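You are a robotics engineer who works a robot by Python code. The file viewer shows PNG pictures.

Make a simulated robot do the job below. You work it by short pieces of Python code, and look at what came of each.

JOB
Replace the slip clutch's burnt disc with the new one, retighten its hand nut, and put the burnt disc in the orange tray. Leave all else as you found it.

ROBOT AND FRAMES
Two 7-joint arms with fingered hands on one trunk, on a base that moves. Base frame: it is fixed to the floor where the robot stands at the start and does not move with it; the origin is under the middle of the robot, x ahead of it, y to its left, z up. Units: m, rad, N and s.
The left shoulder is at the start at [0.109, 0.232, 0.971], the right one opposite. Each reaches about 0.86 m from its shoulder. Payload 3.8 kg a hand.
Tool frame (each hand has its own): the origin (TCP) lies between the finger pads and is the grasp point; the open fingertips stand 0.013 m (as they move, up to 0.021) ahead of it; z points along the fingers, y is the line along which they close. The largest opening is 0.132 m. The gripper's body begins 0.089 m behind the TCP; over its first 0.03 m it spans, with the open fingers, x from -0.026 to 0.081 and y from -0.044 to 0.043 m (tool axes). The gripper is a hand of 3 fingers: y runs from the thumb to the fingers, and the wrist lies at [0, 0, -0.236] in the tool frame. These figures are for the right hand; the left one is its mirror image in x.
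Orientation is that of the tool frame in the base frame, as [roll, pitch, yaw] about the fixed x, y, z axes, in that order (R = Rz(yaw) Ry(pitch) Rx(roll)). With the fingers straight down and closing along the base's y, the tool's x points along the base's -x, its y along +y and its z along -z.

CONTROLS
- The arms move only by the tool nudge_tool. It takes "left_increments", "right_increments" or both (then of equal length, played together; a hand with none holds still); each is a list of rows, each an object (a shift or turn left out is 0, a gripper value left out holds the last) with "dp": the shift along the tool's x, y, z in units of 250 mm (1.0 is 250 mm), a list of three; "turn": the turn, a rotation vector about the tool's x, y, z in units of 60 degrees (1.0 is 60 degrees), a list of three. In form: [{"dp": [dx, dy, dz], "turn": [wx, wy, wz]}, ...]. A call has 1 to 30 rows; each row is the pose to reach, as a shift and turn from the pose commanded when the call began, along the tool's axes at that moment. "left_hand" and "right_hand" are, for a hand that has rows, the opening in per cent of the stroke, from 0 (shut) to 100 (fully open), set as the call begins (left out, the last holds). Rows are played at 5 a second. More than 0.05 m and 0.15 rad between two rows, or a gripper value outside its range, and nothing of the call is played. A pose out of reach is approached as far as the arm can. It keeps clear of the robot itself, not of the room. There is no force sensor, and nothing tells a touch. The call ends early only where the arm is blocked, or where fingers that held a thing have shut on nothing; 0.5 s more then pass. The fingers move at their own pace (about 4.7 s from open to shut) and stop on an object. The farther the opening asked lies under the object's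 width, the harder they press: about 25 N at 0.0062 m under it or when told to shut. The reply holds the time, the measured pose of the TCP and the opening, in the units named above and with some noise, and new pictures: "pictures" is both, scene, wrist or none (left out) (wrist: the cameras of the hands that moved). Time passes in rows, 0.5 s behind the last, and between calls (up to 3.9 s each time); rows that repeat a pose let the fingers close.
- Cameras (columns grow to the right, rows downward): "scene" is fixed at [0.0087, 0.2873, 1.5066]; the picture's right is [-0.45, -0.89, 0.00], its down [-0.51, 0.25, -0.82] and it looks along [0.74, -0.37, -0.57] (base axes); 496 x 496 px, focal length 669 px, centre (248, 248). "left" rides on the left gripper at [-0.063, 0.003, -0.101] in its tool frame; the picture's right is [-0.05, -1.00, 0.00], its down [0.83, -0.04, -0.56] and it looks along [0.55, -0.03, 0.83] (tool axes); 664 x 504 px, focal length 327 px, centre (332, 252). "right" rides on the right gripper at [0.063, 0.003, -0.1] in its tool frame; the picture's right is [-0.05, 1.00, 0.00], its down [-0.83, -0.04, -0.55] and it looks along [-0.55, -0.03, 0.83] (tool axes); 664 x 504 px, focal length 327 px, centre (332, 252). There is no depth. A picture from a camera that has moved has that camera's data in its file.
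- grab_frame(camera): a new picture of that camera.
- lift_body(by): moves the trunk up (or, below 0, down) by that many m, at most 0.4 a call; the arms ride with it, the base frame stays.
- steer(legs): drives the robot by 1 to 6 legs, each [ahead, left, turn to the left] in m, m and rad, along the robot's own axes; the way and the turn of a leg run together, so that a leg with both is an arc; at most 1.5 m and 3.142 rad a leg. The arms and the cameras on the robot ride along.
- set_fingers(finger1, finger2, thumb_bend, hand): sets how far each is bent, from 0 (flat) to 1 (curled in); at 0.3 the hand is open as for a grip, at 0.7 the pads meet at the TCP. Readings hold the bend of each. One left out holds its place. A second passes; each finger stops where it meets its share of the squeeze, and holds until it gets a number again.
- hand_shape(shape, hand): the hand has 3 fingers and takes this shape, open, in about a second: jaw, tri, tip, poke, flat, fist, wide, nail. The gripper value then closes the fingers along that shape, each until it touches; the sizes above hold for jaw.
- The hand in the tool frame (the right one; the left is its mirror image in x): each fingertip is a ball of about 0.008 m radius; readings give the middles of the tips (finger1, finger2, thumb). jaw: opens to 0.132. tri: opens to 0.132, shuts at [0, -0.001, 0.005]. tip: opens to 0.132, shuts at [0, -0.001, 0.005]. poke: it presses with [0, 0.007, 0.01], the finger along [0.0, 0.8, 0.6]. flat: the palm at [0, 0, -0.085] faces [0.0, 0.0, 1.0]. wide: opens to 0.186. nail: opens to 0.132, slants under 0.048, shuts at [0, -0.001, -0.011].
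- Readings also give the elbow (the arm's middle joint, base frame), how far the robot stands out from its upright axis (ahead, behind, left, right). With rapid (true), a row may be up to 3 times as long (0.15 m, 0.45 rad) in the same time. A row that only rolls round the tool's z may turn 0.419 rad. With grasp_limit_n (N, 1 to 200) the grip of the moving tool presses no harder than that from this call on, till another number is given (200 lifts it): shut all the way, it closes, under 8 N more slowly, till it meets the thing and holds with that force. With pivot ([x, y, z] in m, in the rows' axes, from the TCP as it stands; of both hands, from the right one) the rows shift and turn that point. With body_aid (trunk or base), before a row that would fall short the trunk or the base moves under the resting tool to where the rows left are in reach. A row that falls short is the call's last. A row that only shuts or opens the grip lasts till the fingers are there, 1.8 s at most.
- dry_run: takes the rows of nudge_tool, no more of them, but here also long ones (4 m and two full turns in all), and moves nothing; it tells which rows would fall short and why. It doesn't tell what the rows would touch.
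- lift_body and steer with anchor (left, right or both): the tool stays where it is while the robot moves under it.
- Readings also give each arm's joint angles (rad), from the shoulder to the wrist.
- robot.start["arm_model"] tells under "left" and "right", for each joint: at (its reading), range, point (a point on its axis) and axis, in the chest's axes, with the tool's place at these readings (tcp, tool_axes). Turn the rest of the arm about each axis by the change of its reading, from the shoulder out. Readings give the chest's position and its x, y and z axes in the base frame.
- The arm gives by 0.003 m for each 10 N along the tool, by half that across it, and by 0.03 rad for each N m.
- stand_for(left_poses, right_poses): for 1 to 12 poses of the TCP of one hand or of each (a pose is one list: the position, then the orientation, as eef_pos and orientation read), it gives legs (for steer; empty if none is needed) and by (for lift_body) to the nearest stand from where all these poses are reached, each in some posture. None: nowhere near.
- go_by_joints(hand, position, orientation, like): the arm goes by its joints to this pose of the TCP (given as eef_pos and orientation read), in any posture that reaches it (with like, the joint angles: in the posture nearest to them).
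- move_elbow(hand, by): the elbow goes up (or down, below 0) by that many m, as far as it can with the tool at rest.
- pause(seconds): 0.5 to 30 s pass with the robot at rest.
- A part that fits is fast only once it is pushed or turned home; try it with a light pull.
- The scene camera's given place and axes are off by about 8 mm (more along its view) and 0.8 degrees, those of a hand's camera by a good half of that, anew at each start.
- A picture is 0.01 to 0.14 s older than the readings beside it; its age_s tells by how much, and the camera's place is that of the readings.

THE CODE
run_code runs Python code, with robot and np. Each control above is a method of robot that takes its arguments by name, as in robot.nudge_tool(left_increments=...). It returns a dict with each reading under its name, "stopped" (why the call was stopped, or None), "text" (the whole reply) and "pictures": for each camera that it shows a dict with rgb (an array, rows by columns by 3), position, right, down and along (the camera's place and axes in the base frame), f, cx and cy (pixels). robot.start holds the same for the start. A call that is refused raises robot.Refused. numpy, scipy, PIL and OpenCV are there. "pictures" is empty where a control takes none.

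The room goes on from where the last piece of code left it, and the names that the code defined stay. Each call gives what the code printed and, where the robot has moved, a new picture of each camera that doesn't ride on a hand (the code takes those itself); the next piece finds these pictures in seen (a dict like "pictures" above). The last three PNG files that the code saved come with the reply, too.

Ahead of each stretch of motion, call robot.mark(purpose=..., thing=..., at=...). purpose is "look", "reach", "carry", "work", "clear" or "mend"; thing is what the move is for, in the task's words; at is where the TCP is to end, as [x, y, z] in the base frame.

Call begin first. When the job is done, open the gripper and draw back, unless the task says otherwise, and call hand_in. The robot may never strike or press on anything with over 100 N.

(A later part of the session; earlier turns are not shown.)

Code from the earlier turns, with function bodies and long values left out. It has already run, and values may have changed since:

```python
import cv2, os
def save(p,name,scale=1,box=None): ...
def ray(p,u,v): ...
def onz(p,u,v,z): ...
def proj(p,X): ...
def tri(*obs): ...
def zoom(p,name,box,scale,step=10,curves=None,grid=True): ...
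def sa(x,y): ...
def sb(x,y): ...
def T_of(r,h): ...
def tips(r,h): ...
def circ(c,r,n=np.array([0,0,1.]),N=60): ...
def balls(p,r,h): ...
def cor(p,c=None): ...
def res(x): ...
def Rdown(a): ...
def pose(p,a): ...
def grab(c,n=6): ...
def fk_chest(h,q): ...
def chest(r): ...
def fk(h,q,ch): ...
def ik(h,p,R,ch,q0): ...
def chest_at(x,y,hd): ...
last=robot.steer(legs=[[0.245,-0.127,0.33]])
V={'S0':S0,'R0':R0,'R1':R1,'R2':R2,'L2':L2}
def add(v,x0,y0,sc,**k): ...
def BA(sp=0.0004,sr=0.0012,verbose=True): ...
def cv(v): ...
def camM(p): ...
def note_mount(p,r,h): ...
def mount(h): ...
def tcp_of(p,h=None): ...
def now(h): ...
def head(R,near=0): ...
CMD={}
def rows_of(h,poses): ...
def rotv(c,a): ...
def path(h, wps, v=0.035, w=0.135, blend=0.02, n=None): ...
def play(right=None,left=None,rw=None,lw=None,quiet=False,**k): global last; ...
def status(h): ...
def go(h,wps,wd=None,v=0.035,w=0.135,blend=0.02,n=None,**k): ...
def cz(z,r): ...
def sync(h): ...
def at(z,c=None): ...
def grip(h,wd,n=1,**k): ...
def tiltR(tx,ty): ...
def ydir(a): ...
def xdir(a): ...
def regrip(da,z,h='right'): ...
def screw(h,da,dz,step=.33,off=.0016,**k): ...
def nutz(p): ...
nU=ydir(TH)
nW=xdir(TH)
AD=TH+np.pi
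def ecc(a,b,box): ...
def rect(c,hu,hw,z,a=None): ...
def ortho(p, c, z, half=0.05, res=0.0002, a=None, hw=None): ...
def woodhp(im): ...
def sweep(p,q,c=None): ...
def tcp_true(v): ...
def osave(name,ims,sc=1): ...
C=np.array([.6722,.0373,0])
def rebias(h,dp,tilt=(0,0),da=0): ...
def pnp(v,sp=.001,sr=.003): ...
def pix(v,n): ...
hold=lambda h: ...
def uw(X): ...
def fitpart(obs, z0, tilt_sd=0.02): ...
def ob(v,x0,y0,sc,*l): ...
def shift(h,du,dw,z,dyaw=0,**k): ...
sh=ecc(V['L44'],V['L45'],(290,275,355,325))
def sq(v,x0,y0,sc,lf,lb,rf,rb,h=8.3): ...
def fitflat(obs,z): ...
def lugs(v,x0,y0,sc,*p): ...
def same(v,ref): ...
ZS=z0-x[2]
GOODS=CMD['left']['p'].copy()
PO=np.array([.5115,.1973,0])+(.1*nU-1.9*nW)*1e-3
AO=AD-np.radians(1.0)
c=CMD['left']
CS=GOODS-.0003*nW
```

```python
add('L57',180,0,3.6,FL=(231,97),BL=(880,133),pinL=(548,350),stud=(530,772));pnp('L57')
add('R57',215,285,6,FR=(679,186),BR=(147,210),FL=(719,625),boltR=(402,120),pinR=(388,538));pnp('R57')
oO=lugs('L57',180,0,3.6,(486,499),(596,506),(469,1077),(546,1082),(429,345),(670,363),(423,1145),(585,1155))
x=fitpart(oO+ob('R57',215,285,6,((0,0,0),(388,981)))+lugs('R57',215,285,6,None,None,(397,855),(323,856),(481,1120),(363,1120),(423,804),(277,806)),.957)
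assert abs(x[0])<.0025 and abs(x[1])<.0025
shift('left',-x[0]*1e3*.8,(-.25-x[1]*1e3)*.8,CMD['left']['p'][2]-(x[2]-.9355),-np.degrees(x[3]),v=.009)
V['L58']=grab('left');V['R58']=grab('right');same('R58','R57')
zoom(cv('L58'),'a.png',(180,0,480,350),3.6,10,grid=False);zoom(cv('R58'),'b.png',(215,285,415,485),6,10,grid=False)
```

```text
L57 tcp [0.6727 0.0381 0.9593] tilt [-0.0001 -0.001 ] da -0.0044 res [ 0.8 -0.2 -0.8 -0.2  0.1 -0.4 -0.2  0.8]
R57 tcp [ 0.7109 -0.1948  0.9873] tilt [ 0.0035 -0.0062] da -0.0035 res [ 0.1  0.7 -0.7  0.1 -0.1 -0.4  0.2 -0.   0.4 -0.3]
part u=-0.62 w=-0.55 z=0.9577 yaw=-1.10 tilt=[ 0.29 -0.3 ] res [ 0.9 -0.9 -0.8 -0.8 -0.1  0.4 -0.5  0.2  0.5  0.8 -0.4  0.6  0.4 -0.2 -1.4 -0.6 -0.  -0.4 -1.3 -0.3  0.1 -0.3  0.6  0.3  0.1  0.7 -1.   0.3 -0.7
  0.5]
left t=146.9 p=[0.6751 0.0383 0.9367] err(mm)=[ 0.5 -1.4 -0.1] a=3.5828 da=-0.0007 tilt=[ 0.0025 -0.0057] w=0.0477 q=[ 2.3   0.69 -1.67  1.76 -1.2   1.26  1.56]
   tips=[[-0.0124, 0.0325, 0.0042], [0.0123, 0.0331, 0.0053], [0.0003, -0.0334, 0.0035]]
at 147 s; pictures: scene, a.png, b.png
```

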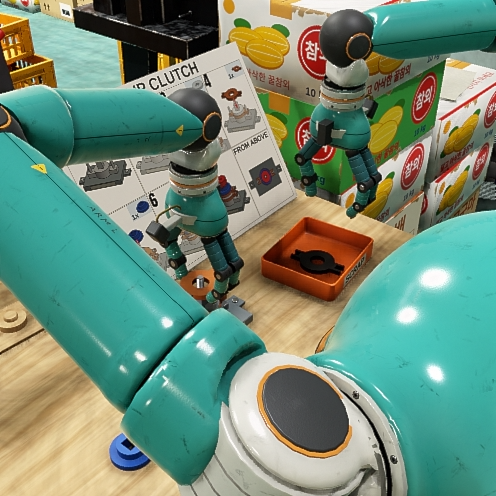

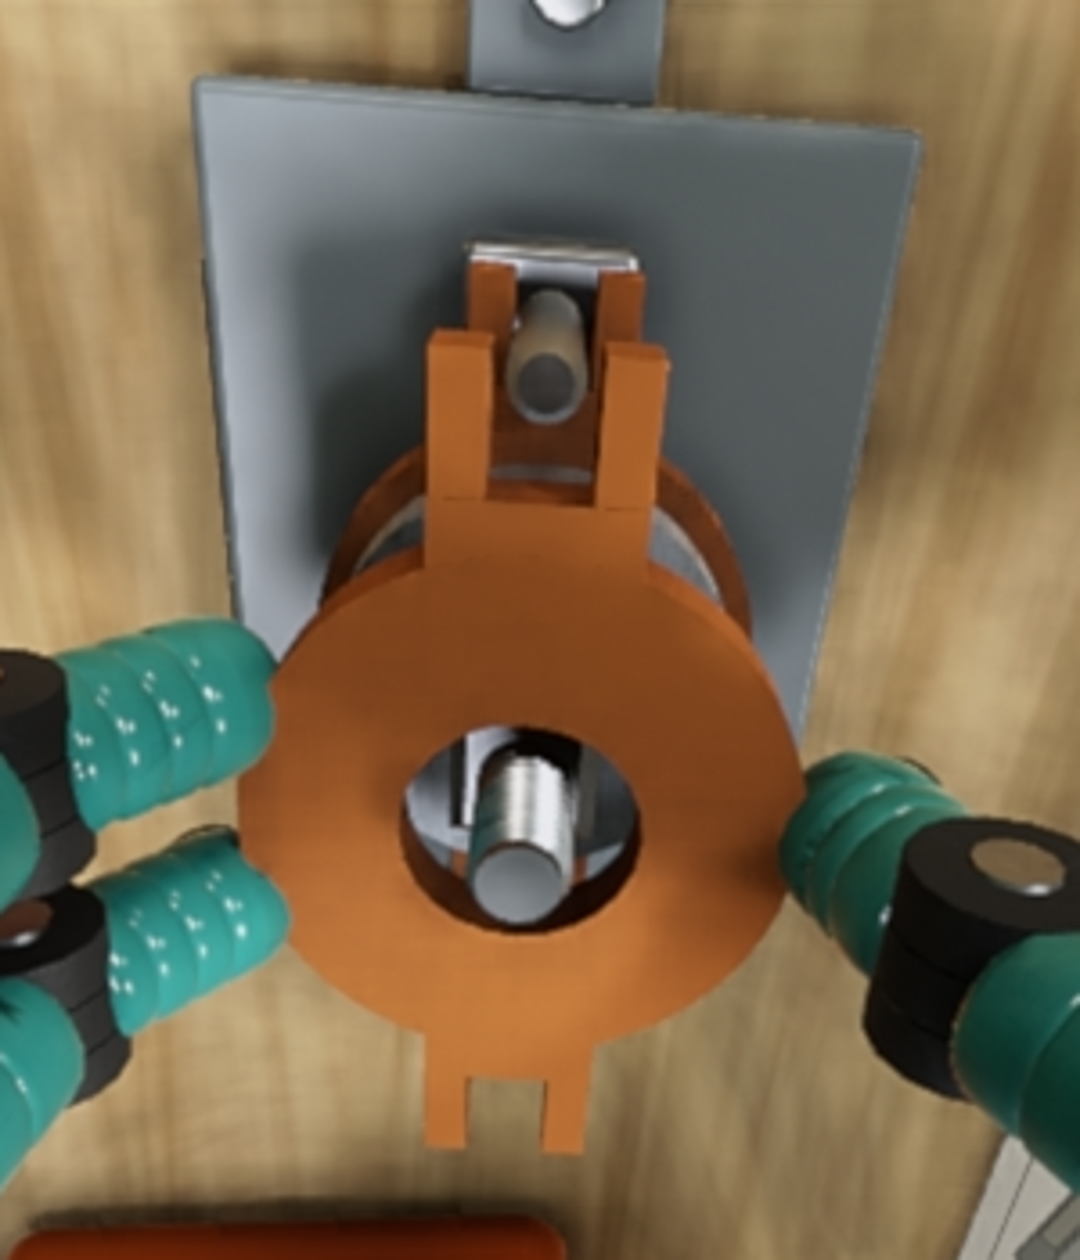

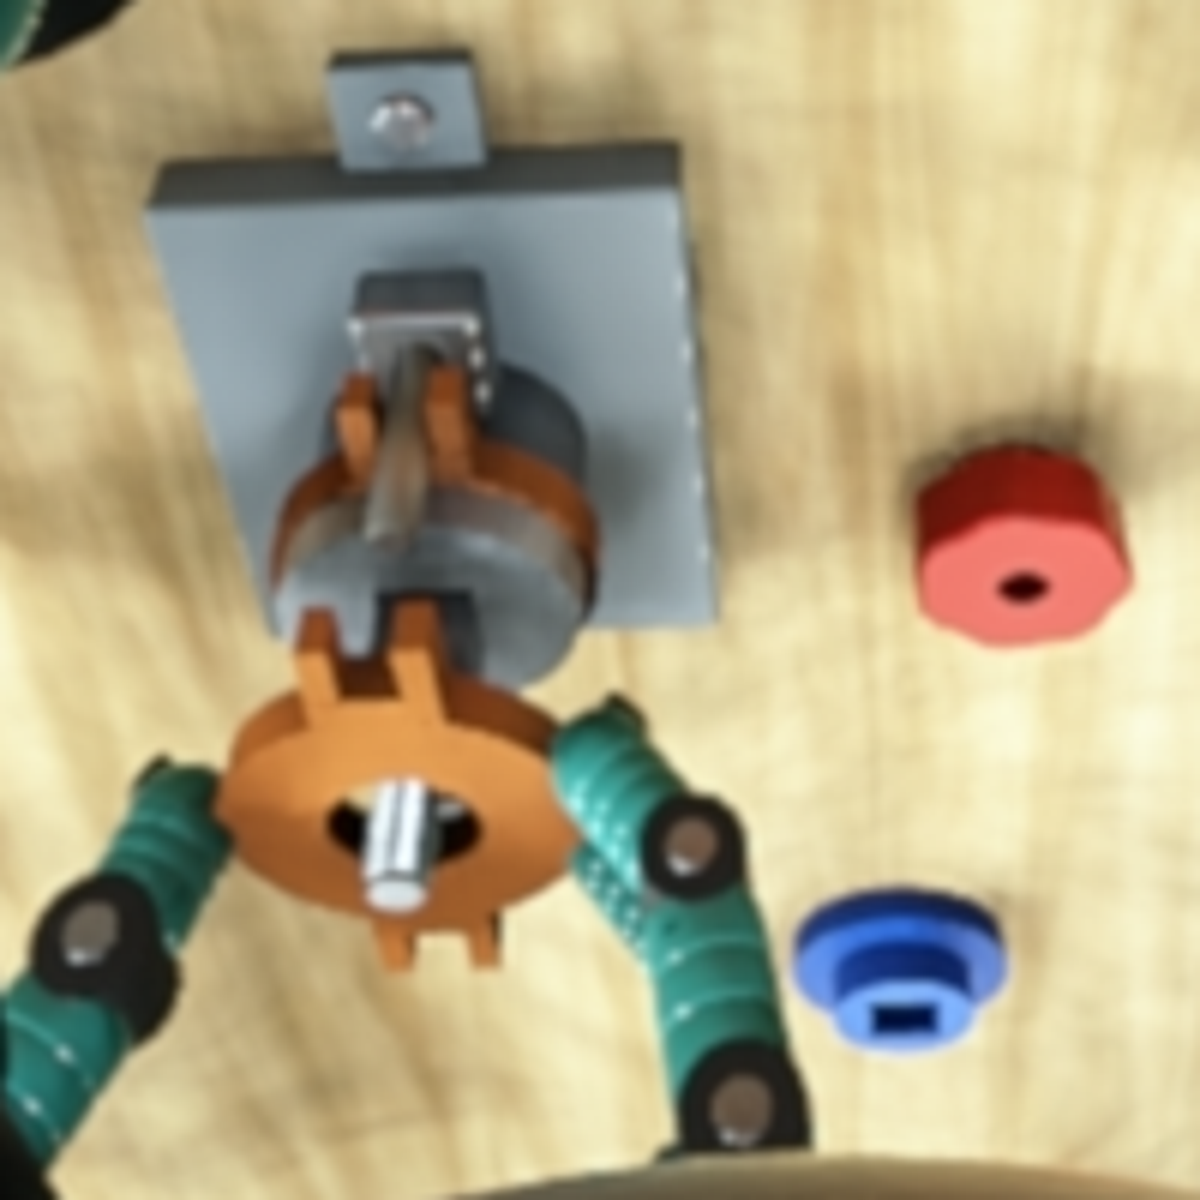

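```python
add('L58',180,0,3.6,FL=(192,85),BL=(924,142),pinL=(547,384),stud=(520,882));pnp('L58');same('R58','R43')
x=fitpart([('L58',q,uv) for v,q,uv in oO]+ob('R58',215,285,6,((0,0,0),(406,826))),.9355)
du,dw=-x[0]*1e3*.7,(-.25-x[1]*1e3)*.7
assert abs(du)<.8 and abs(dw)<.8 and abs(x[3])<.012
c=CMD['left'];pc=c['p']+(du*nU+dw*nW)*1e-3;z0=c['p'][2];ZS=z0-x[2]
play(left=[(at(z0-d,pc),c['a']-x[3]*.7) for d in(.001,.003,.005,.007,.0095,.012)])
assert last['left_eef_pos'][2]<z0-.0095
shift('left',0,0,.9088+ZS-.0005,v=.005);print(last['left_eef_pos'])
V['L59']=grab('left');V['R59']=grab('right');same('R59','R43')
zoom(cv('L59'),'a.png',(180,0,480,350),2.5,10,grid=False);zoom(cv('R59'),'b.png',(225,310,355,450),7,10,grid=False,curves=[cz(.9088,.028)])
```

```text
L58 tcp [0.6732 0.0382 0.9371] tilt [ 0.0004 -0.0013] da 0.0131 res [ 0.8 -0.3 -0.9 -0.5  0.3 -0.1 -0.3  0.7]
part u=-0.00 w=-0.54 z=0.9360 yaw=0.04 tilt=[ 0.69 -0.72] res [ 0.8 -0.7 -0.7 -0.7  0.2  0.5 -0.1  0.3  0.1  0.7 -0.2  0.5  0.8 -0.2 -1.  -0.5 -0.2  0.8]
left t=148.5 p=[0.6752 0.0392 0.9238] err(mm)=[ 0.6 -0.7 -1. ] a=3.5833 da=0.0002 tilt=[ 0.0014 -0.0054] w=0.0477 q=[ 2.28  0.68 -1.68  1.77 -1.23  1.24  1.57]
   tips=[[-0.0124, 0.0325, 0.0042], [0.0123, 0.0331, 0.0053], [0.0003, -0.0334, 0.0035]]
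left t=149.8 p=[0.675  0.0369 0.9108] err(mm)=[ 0.4 -3.   1.7] a=3.5818 da=-0.0013 tilt=[ 0.0025 -0.0065] w=0.0475 q=[ 2.26  0.67 -1.7   1.77 -1.25  1.22  1.58]
   tips=[[-0.0124, 0.0325, 0.0042], [0.0121, 0.0315, 0.0051], [0.0003, -0.0334, 0.0035]]
[0.6743, 0.0374, 0.9107]
at 150 s; pictures: scene, a.png, b.png
```

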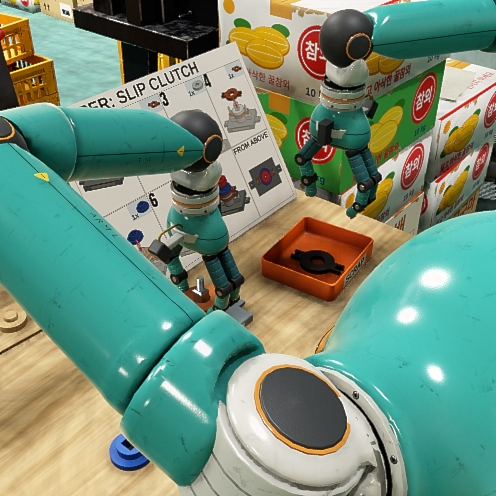

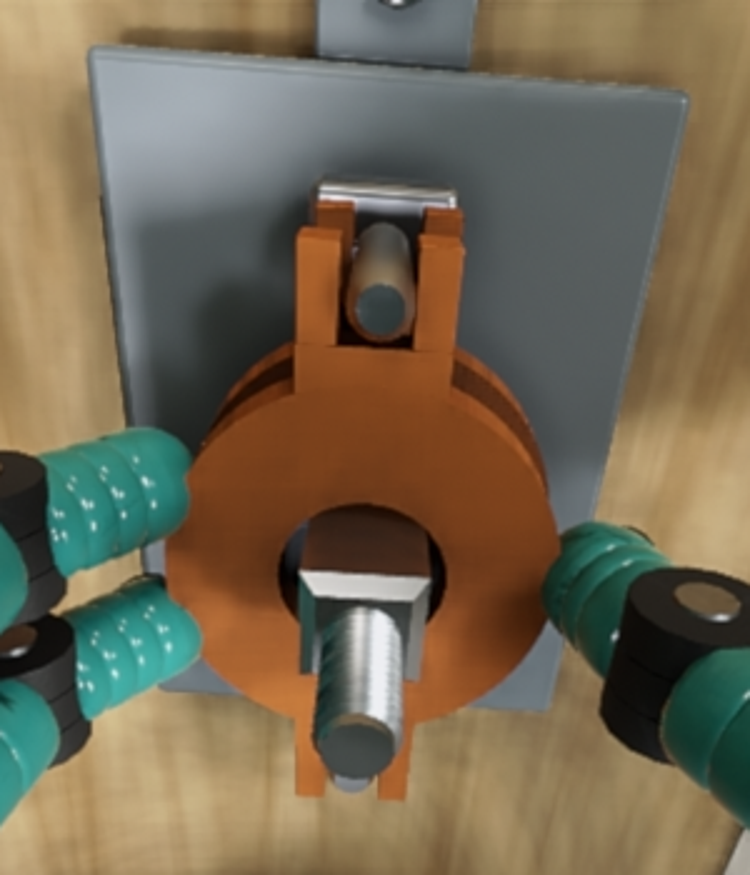

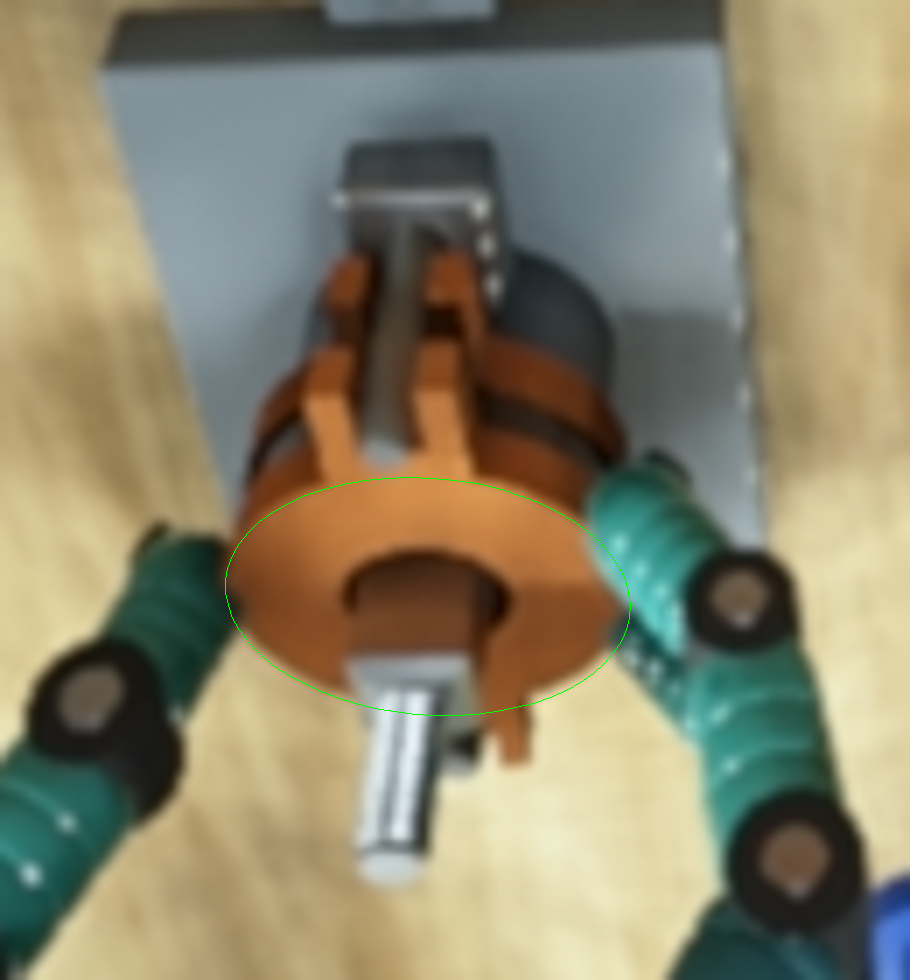

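```python
robot.mark(purpose='clear',thing='upper friction disc',at=list(at(.97)))
grip('left',.066)
V['L60']=grab('left')
PBl=PO+(2.2*nU+2.3*nW)*1e-3
robot.mark(purpose='reach',thing='blue pressure plate',at=list(at(.873,PBl)))
ps=path('left',[(at(.972,CMD['left']['p']),AD),(at(.972,C-.03*nU+.085*nW),AD),(at(.92,PBl),AD),(at(.89,PBl),AD)],blend=.025)
play(left=ps[:3],quiet=True);play(left=ps[3:],lw=.044)
V['L61']=grab('left');V['R61']=grab('right');V['S61']=grab('scene');print(last['left_eef_pos']);same('R61','R43')
zoom(cv('L61'),'a.png',(230,100,430,300),5,10,grid=False);zoom(cv('S61'),'b.png',(160,255,245,345),9,10,grid=False,curves=[cz(.9088,.028)])
```

```text
left t=151.0 p=[0.6751 0.0381 0.9102] err(mm)=[ 0.6 -1.8  1.1] a=3.5817 da=-0.0013 tilt=[ 0.0033 -0.005 ] w=0.0657 q=[ 2.26  0.67 -1.7   1.77 -1.25  1.22  1.58]
   tips=[[-0.0117, 0.0411, 0.0051], [0.0129, 0.0412, 0.0048], [-0.0003, -0.0417, 0.0046]]
left t=154.1 p=[0.5129 0.1971 0.8887] err(mm)=[-0.5 -1.6 -1.3] a=3.5744 da=0.0061 tilt=[ 0.0024 -0.0041] w=0.0439 q=[ 2.18  1.35 -1.8   2.46 -1.49  1.18  1.59]
   tips=[[-0.0123, 0.0301, 0.0045], [0.0121, 0.0305, 0.0056], [0.0003, -0.0314, 0.0038]]
[0.5129, 0.1956, 0.8889]
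at 154 s; pictures: scene, a.png, b.png
```

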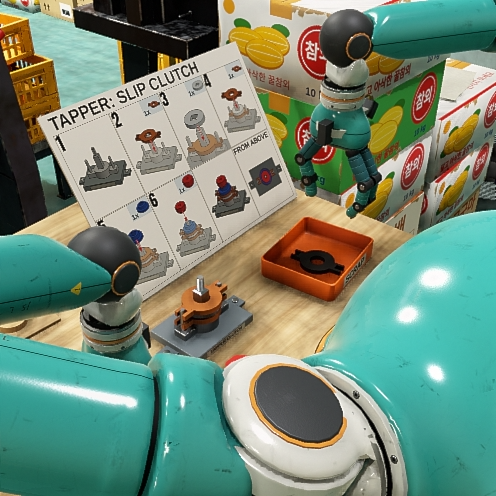

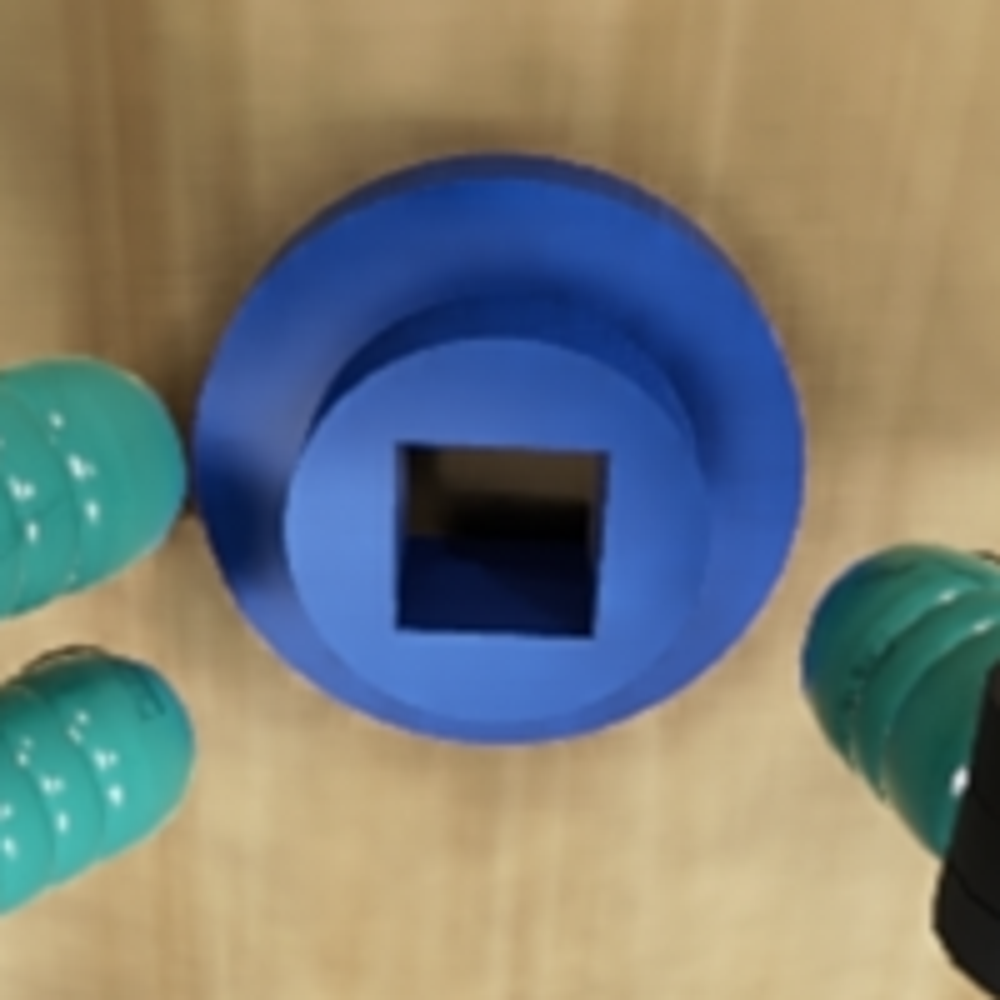

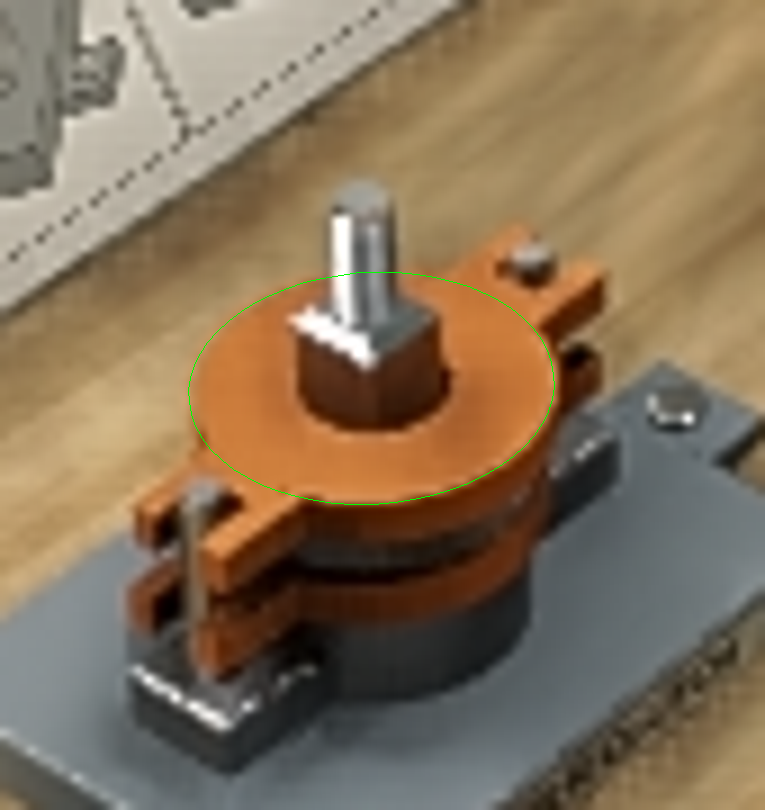

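```python
fb=fitflat(sq('L61',230,100,5,(395,441),(611,452),(396,630),(596,640),h=8.37),.869)
t=uw(tcp_of(V['L61'])[0]);print(t)
du,dw=fb[0]-t[0]+1.7,fb[1]-t[1]-.1;print(du,dw)
assert abs(du)<3 and abs(dw)<3
shift('left',du,dw,.874,0,v=.008,wd=.039);print(last['left_eef_pos'])
grip('left',0.0,grasp_limit_n=12);print(last['left_eef_pos'])
V['L62']=grab('left');V['R62']=grab('right');same('R62','R43')
zoom(cv('L62'),'a.png',(230,100,430,300),5,10,grid=False);zoom(cv('R62'),'b.png',(320,420,420,490),10,10,grid=False)
```

```text
flat u=-78.63 w=210.47 yaw=0.60 scale=1.0029 res=0.12
[-78.9078 211.369  888.7223]
1.9769140391900748 -0.9997230058592151
left t=155.2 p=[0.5151 0.1975 0.8745] err(mm)=[-0.5 -1.   0.5] a=3.5735 da=0.0052 tilt=[ 0.0013 -0.0052] w=0.0383 q=[ 2.15  1.33 -1.82  2.45 -1.54  1.16  1.61]
   tips=[[-0.0117, 0.026, 0.0048], [0.0119, 0.0283, 0.0064], [-0.0003, -0.0291, 0.0039]]
[0.5154, 0.1965, 0.8744]
left t=156.5 p=[0.5151 0.1976 0.8744] err(mm)=[-0.6 -0.9  0.4] a=3.5740 da=0.0057 tilt=[ 0.0014 -0.0051] w=0.0267 q=[ 2.15  1.33 -1.82  2.45 -1.54  1.16  1.61]
   tips=[[-0.0122, 0.022, 0.0048], [0.0118, 0.0205, 0.0044], [-0.0005, -0.0213, 0.0042]]
[0.5155, 0.1966, 0.8743]
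at 157 s; pictures: scene, a.png, b.png
```

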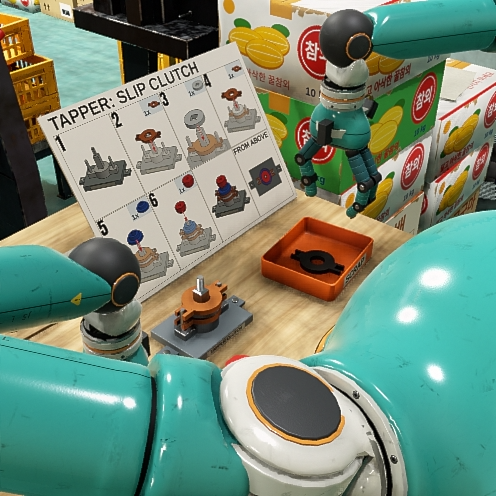

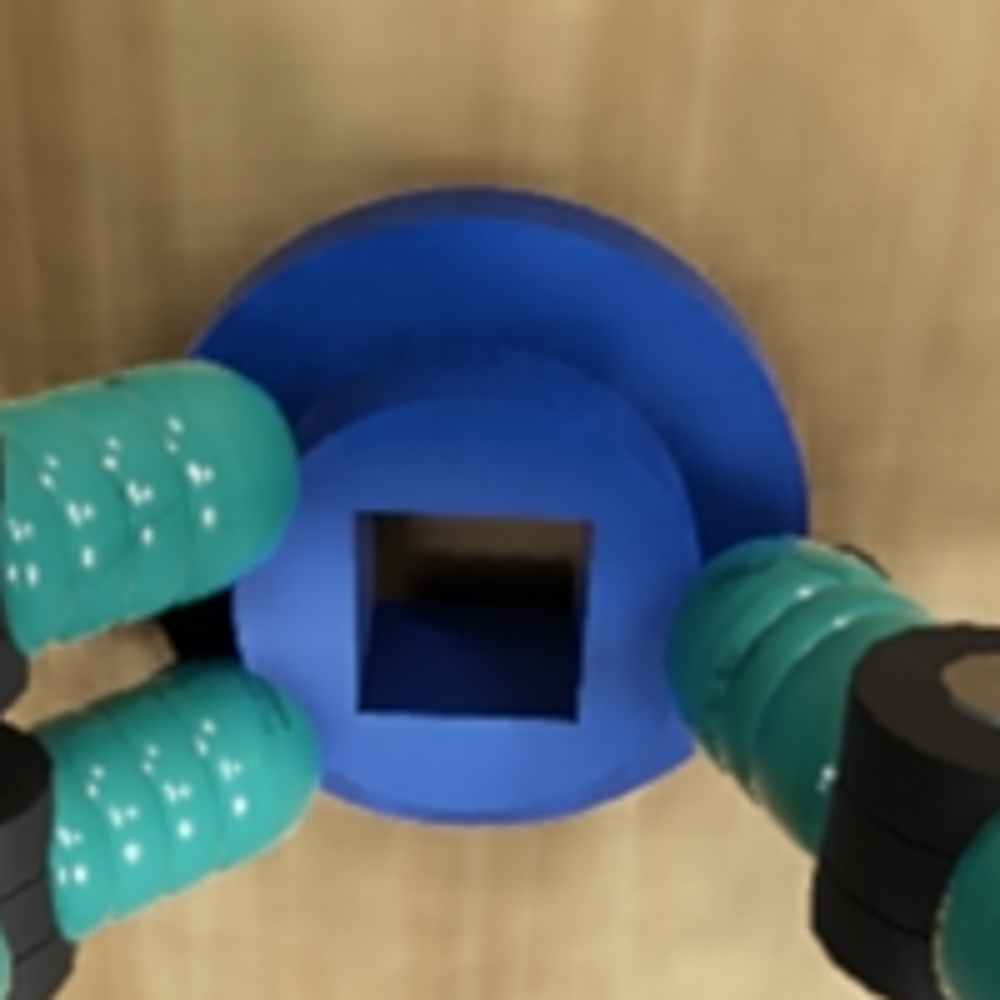

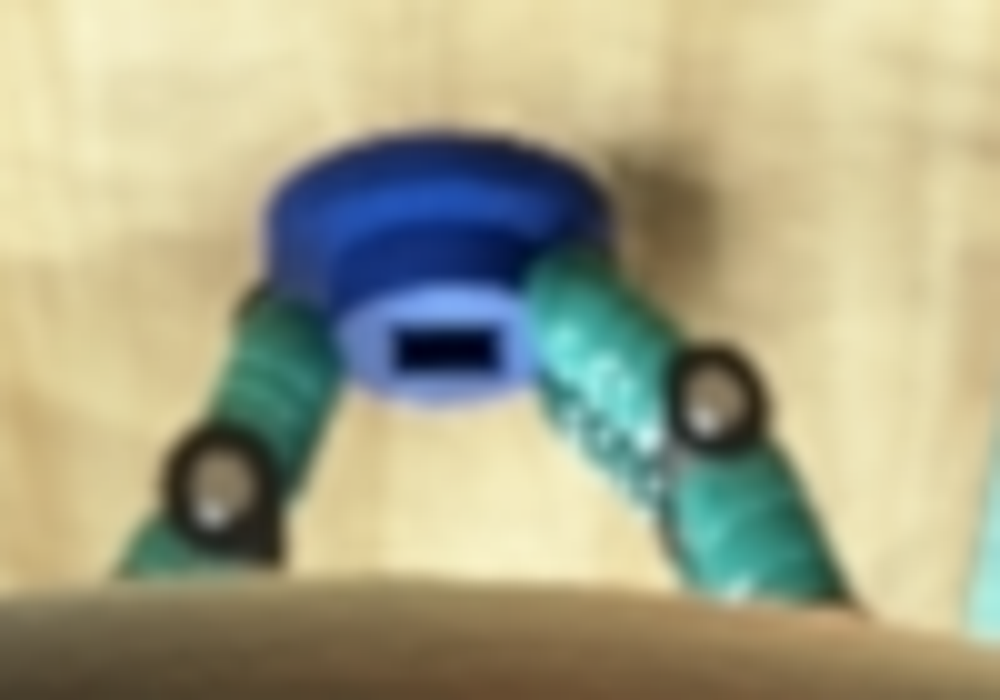

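```python
fb=fitflat(sq('L62',230,100,5,(354,511),(596,520),(358,713),(579,722),h=8.37),.8692)
t=uw(tcp_of(V['L62'])[0]);print(fb[:2]-t[:2])
robot.mark(purpose='carry',thing='blue pressure plate onto the clutch',at=list(at(.931)))
shift('left',0,0,.886,v=.007)
V['L63']=grab('left')
def eccb(a,b,box,ch=2):
    f=lambda p:p['rgb'][box[1]:box[3],box[0]:box[2],ch].astype(np.float32)
    W=np.eye(2,3,dtype=np.float32);cc,W=cv2.findTransformECC(f(a),f(b),W,cv2.MOTION_TRANSLATION);return W[:,2],cc
sh=eccb(V['L62'],V['L63'],(295,195,356,252));print(sh)
zoom(cv('L63'),'c.png',(230,100,430,300),3,10,grid=False)
assert np.abs(sh[0]).max()<1.5
CS=GOODS+((-1.1-(fb[0]-t[0]))*nU+(.1-(fb[1]-t[1]))*nW)*1e-3;AB=AD-np.radians(fb[2]);print(uw(CS),uw(GOODS))
c=CMD['left']
go('left',[(at(.935,c['p']),AD),(at(.982,C-.03*nU+.085*nW),AB),(at(.982,CS),AB),(at(.972,CS),AB)],v=.028,blend=.02)
V['L64']=grab('left');V['R64']=grab('right');V['S64']=grab('scene')
zoom(cv('L64'),'a.png',(180,0,480,350),3.6,10,grid=False);zoom(cv('R64'),'b.png',(215,285,415,485),6,10,grid=False)
zoom(cv('S64'),'c.png',(160,225,245,345),8,10,grid=False)
```

```text
flat u=-78.31 w=211.04 yaw=0.82 scale=1.0051 res=0.07
[-1.6323  0.0992]
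left t=157.9 p=[0.5163 0.1979 0.8865] err(mm)=[ 0.6 -0.6  0.5] a=3.5741 da=0.0057 tilt=[ 0.0024 -0.0038] w=0.0126 q=[ 2.17  1.35 -1.8   2.45 -1.49  1.18  1.59]
   tips=[[-0.0124, 0.0137, 0.005], [0.0125, 0.0145, 0.0051], [-0.0003, -0.0124, 0.0038]]
STOPPED stopped in row 4 (left hand): the held thing left the tool; the commanded pose is now the measured one clock: 157.9
left_eef_pos: [0.5155, 0.1978, 0.8863]
left_orientation: [3.141, -0.005, -1.14]
left_width: 0.0126
left_shape: jaw
left_bend: [0.66, 0.67, 0.67]
left_fingertips: [[-0.0124, 0.0137, 0.005], [0.0125, 0.0145, 0.0051], [-0.0003, -0.0124, 0.0038]]
left_joint angles: [2.169, 1.351, -1.796, 2.454, -1.494, 1.183, 1.59]
left_elbow: [0.3766, 0.4416, 1.2303]
right_eef_pos: [0.7107, -0.1943, 0.9879]
right_orientation: [3.141, -0.006, -1.148]
right_width: 0.0613
right_shape: jaw
right_bend: [0.51, 0.52, 0.51]
right_fingertips: [[0.0123, 0.0391, 0.0044], [-0.0118, 0.0382, 0.0048], [0.0002, -0.0408, 0.0044]]
right_joint angles: [1.998, 1.569, -1.323, 2.213, 1.899, -1.559, -2.133]
right_elbow: [0.6393, -0.4839, 1.2179]
left joints allow a turn about the tool's z of: [4.538, -1.396]
trunk travel left (down, up): [-0.413, 0.068]
robot x, y, heading: [0.2609, -0.0889, 0.333]
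stands out: [0.465, 0.28, 0.533, 0.573]
chest position: [0.2868, -0.076, 1.1161]
chest axes: [[0.8756, 0.3057, -0.3741], [-0.3296, 0.9441, 0.0], [0.3532, 0.1233, 0.9274]]
stopped in row 4 (left hand): the held thing left the tool; the commanded pose is now the measured one
Traceback (most recent call last):
  File "code67", line 4, in <module>
    shift('left',0,0,.886,v=.007)
    ~~~~~^^^^^^^^^^^^^^^^^^^^^^^^
  File "code48", line 2, in shift
    c=CMD[h];return go(h,[(at(z,c['p']+(du*nU+dw*nW)*1e-3),c['a']+np.radians(dyaw))],**k)
                    ~~^^^^^^^^^^^^^^^^^^^^^^^^^^^^^^^^^^^^^^^^^^^^^^^^^^^^^^^^^^^^^^^^^^^
  File "code13", line 61, in go
    return play(**{h:path(h,wps,v,w,blend,n),h[0]+'w':wd},**k)
  File "code13", line 55, in play
    if last['stopped']: print('STOPPED',last['stopped'],last['text']);raise RuntimeError('stopped')
                                                                      ^^^^^^^^^^^^^^^^^^^^^^^^^^^^^
RuntimeError: stopped
at 158 s; pictures: scene
```

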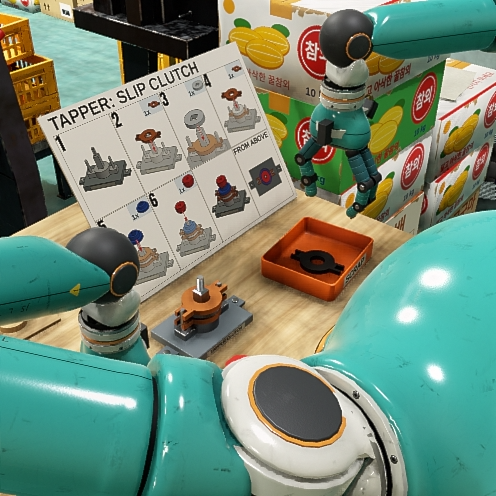

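```python
V['L63']=grab('left');V['R63']=grab('right');same('R63','R43')
zoom(cv('L63'),'a.png',(230,100,430,300),5,10,grid=False);zoom(cv('R63'),'b.png',(320,420,420,490),10,10,grid=False)
zoom(cv('R57'),'c.png',(335,420,395,470),16,10,grid=False,curves=[circ(at(z,C+(-78.5*nU+210.8*nW)*1e-3),r) for z,r in[(.869,.017),(.859,.017),(.859,.026),(.851,.026)]])
```

```text
at 158 s; pictures: a.png, b.png, c.png
```

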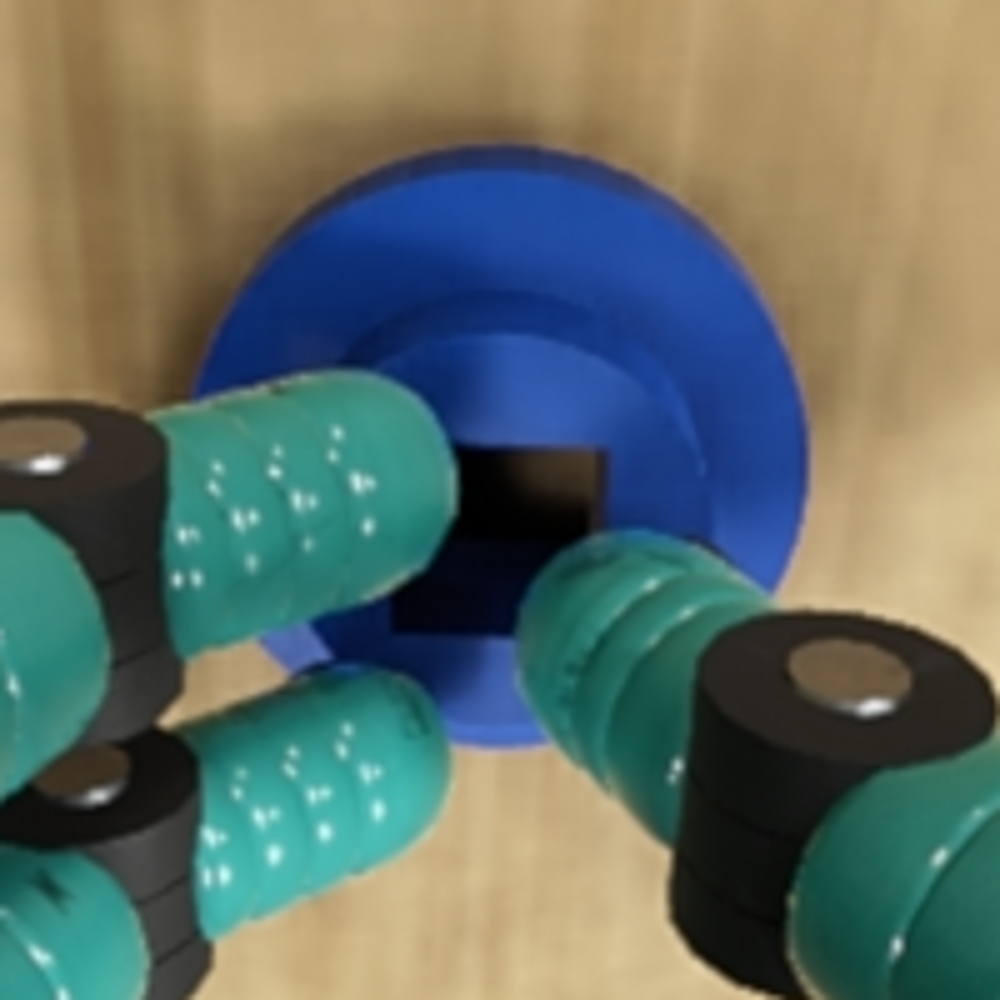

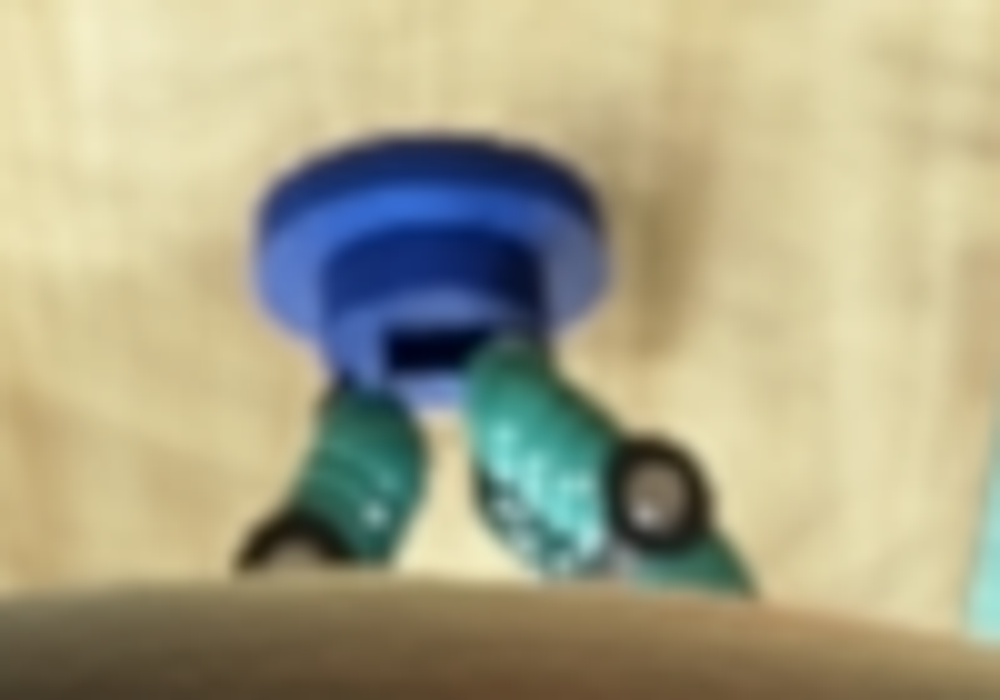

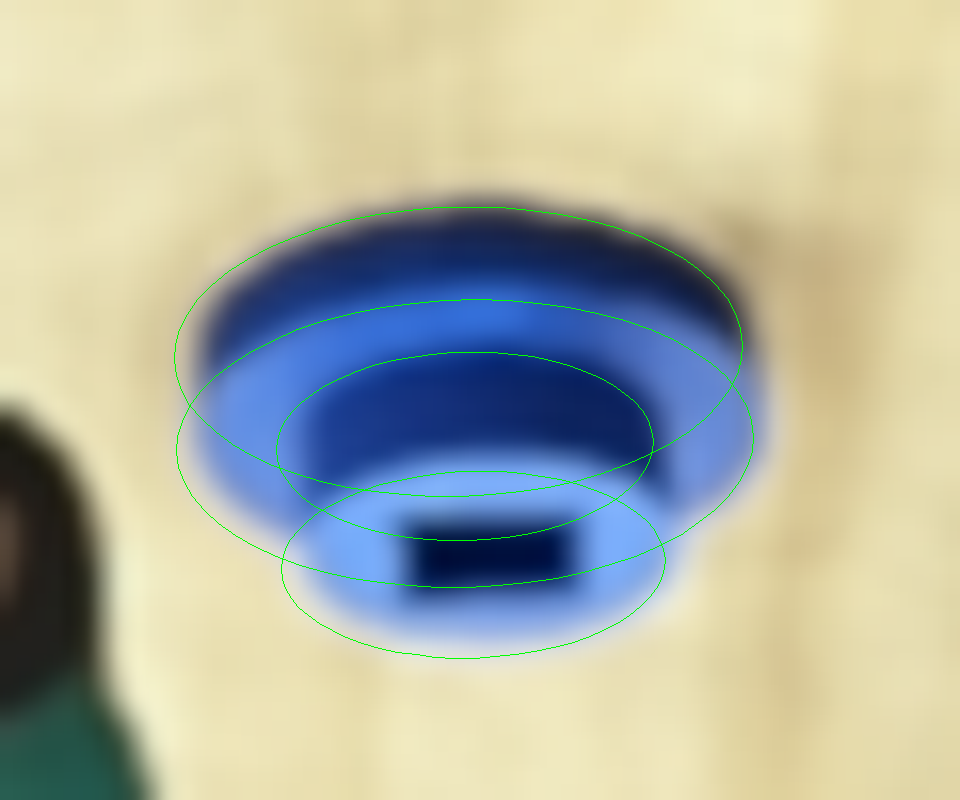

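```python
robot.mark(purpose='mend',thing='grip the blue pressure plate again',at=list(at(.8715,CMD['left']['p'])))
grip('left',.037)
V['L65']=grab('left');print(last['left_eef_pos'])
zoom(cv('L65'),'a.png',(230,100,430,300),5,10,grid=False)
```

```text
left t=159.0 p=[0.5162 0.1979 0.8863] err(mm)=[ 0.6 -0.6  0.3] a=3.5738 da=0.0055 tilt=[ 0.0019 -0.0038] w=0.0366 q=[ 2.17  1.35 -1.8   2.45 -1.5   1.18  1.59]
   tips=[[-0.0122, 0.0253, 0.0044], [0.0121, 0.0263, 0.0047], [-0.0005, -0.0265, 0.0043]]
[0.5154, 0.1977, 0.8861]
at 159 s; pictures: scene, a.png
```

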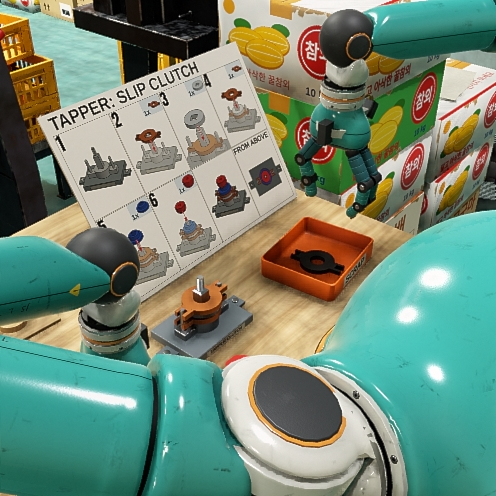

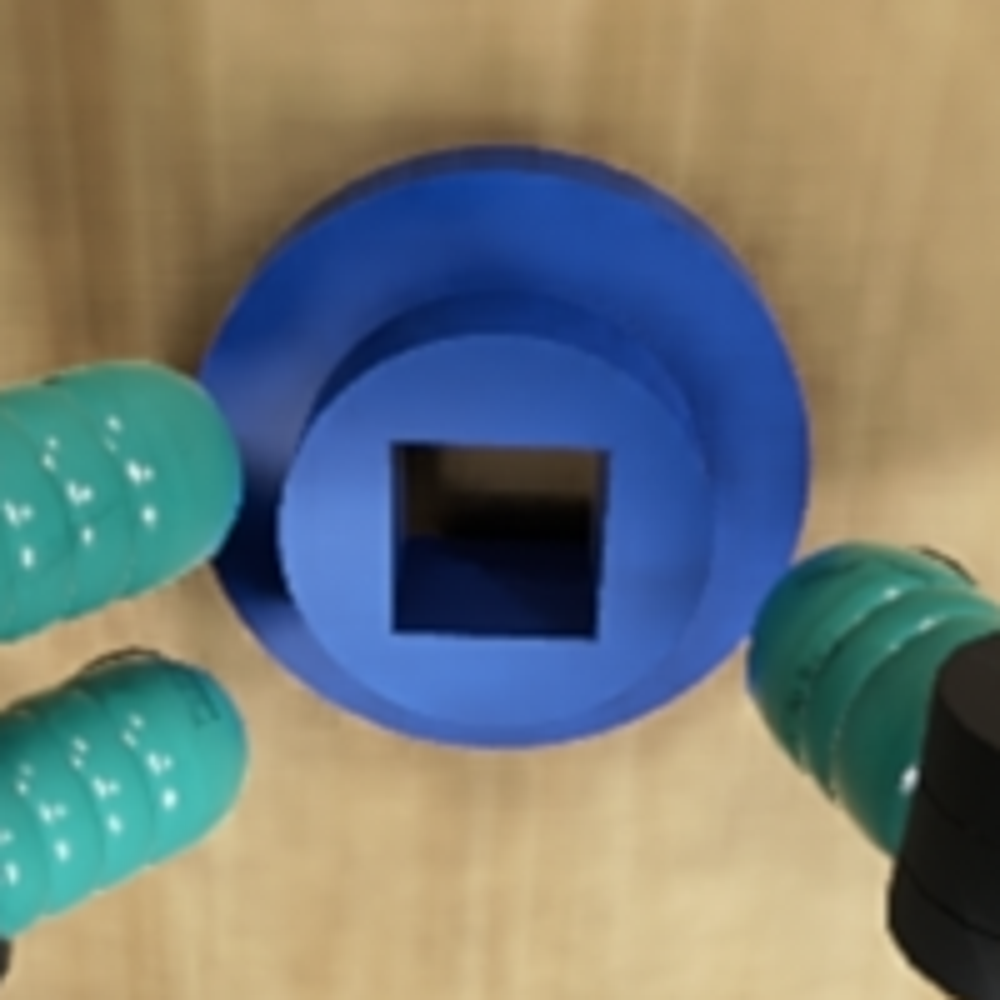

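```python
fb=fitflat(sq('L65',230,100,5,(390,441),(611,450),(392,632),(598,640),h=8.37),.869)
t=uw(tcp_of(V['L65'])[0]);du,dw=fb[0]-t[0]+1.4,fb[1]-t[1]-.1;print(du,dw)
assert abs(du)<3 and abs(dw)<3
c=CMD['left'];pc=c['p']+(du*nU+dw*nW)*1e-3*.85
play(left=[(at(z,pc),AD) for z in(.883,.878,.874,.8715,.8705)]);print(last['left_eef_pos'])
V['L66']=grab('left',3)
grip('left',0.0,n=2,grasp_limit_n=12);print(last['left_eef_pos'])
V['L67']=grab('left');V['R67']=grab('right');same('R67','R43')
zoom(cv('L66'),'c.png',(230,100,430,300),3,10,grid=False)
zoom(cv('L67'),'a.png',(230,100,430,300),5,10,grid=False);zoom(cv('R67'),'b.png',(320,420,420,490),10,10,grid=False)
```

```text
flat u=-75.40 w=211.14 yaw=1.11 scale=1.0001 res=0.10
1.5425091660244674 0.2628000583463802
left t=160.2 p=[0.5172 0.1977 0.8721] err(mm)=[ 0.5 -1.5  1.6] a=3.5737 da=0.0053 tilt=[ 0.0016 -0.0065] w=0.0371 q=[ 2.13  1.33 -1.81  2.44 -1.54  1.16  1.6 ]
   tips=[[-0.0122, 0.0253, 0.0044], [0.0111, 0.0269, 0.005], [-0.0005, -0.0265, 0.0043]]
[0.5169, 0.1978, 0.8723]
left t=161.8 p=[0.5174 0.1983 0.8718] err(mm)=[ 0.7 -1.   1.3] a=3.5744 da=0.0061 tilt=[ 0.001  -0.0053] w=0.0294 q=[ 2.13  1.33 -1.81  2.44 -1.54  1.17  1.6 ]
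   tips=[[-0.0115, 0.0209, 0.0052], [0.0122, 0.02, 0.0041], [0.0003, -0.0221, 0.0034]]
[0.5172, 0.1975, 0.872]
at 162 s; pictures: scene, c.png, a.png, b.png
```

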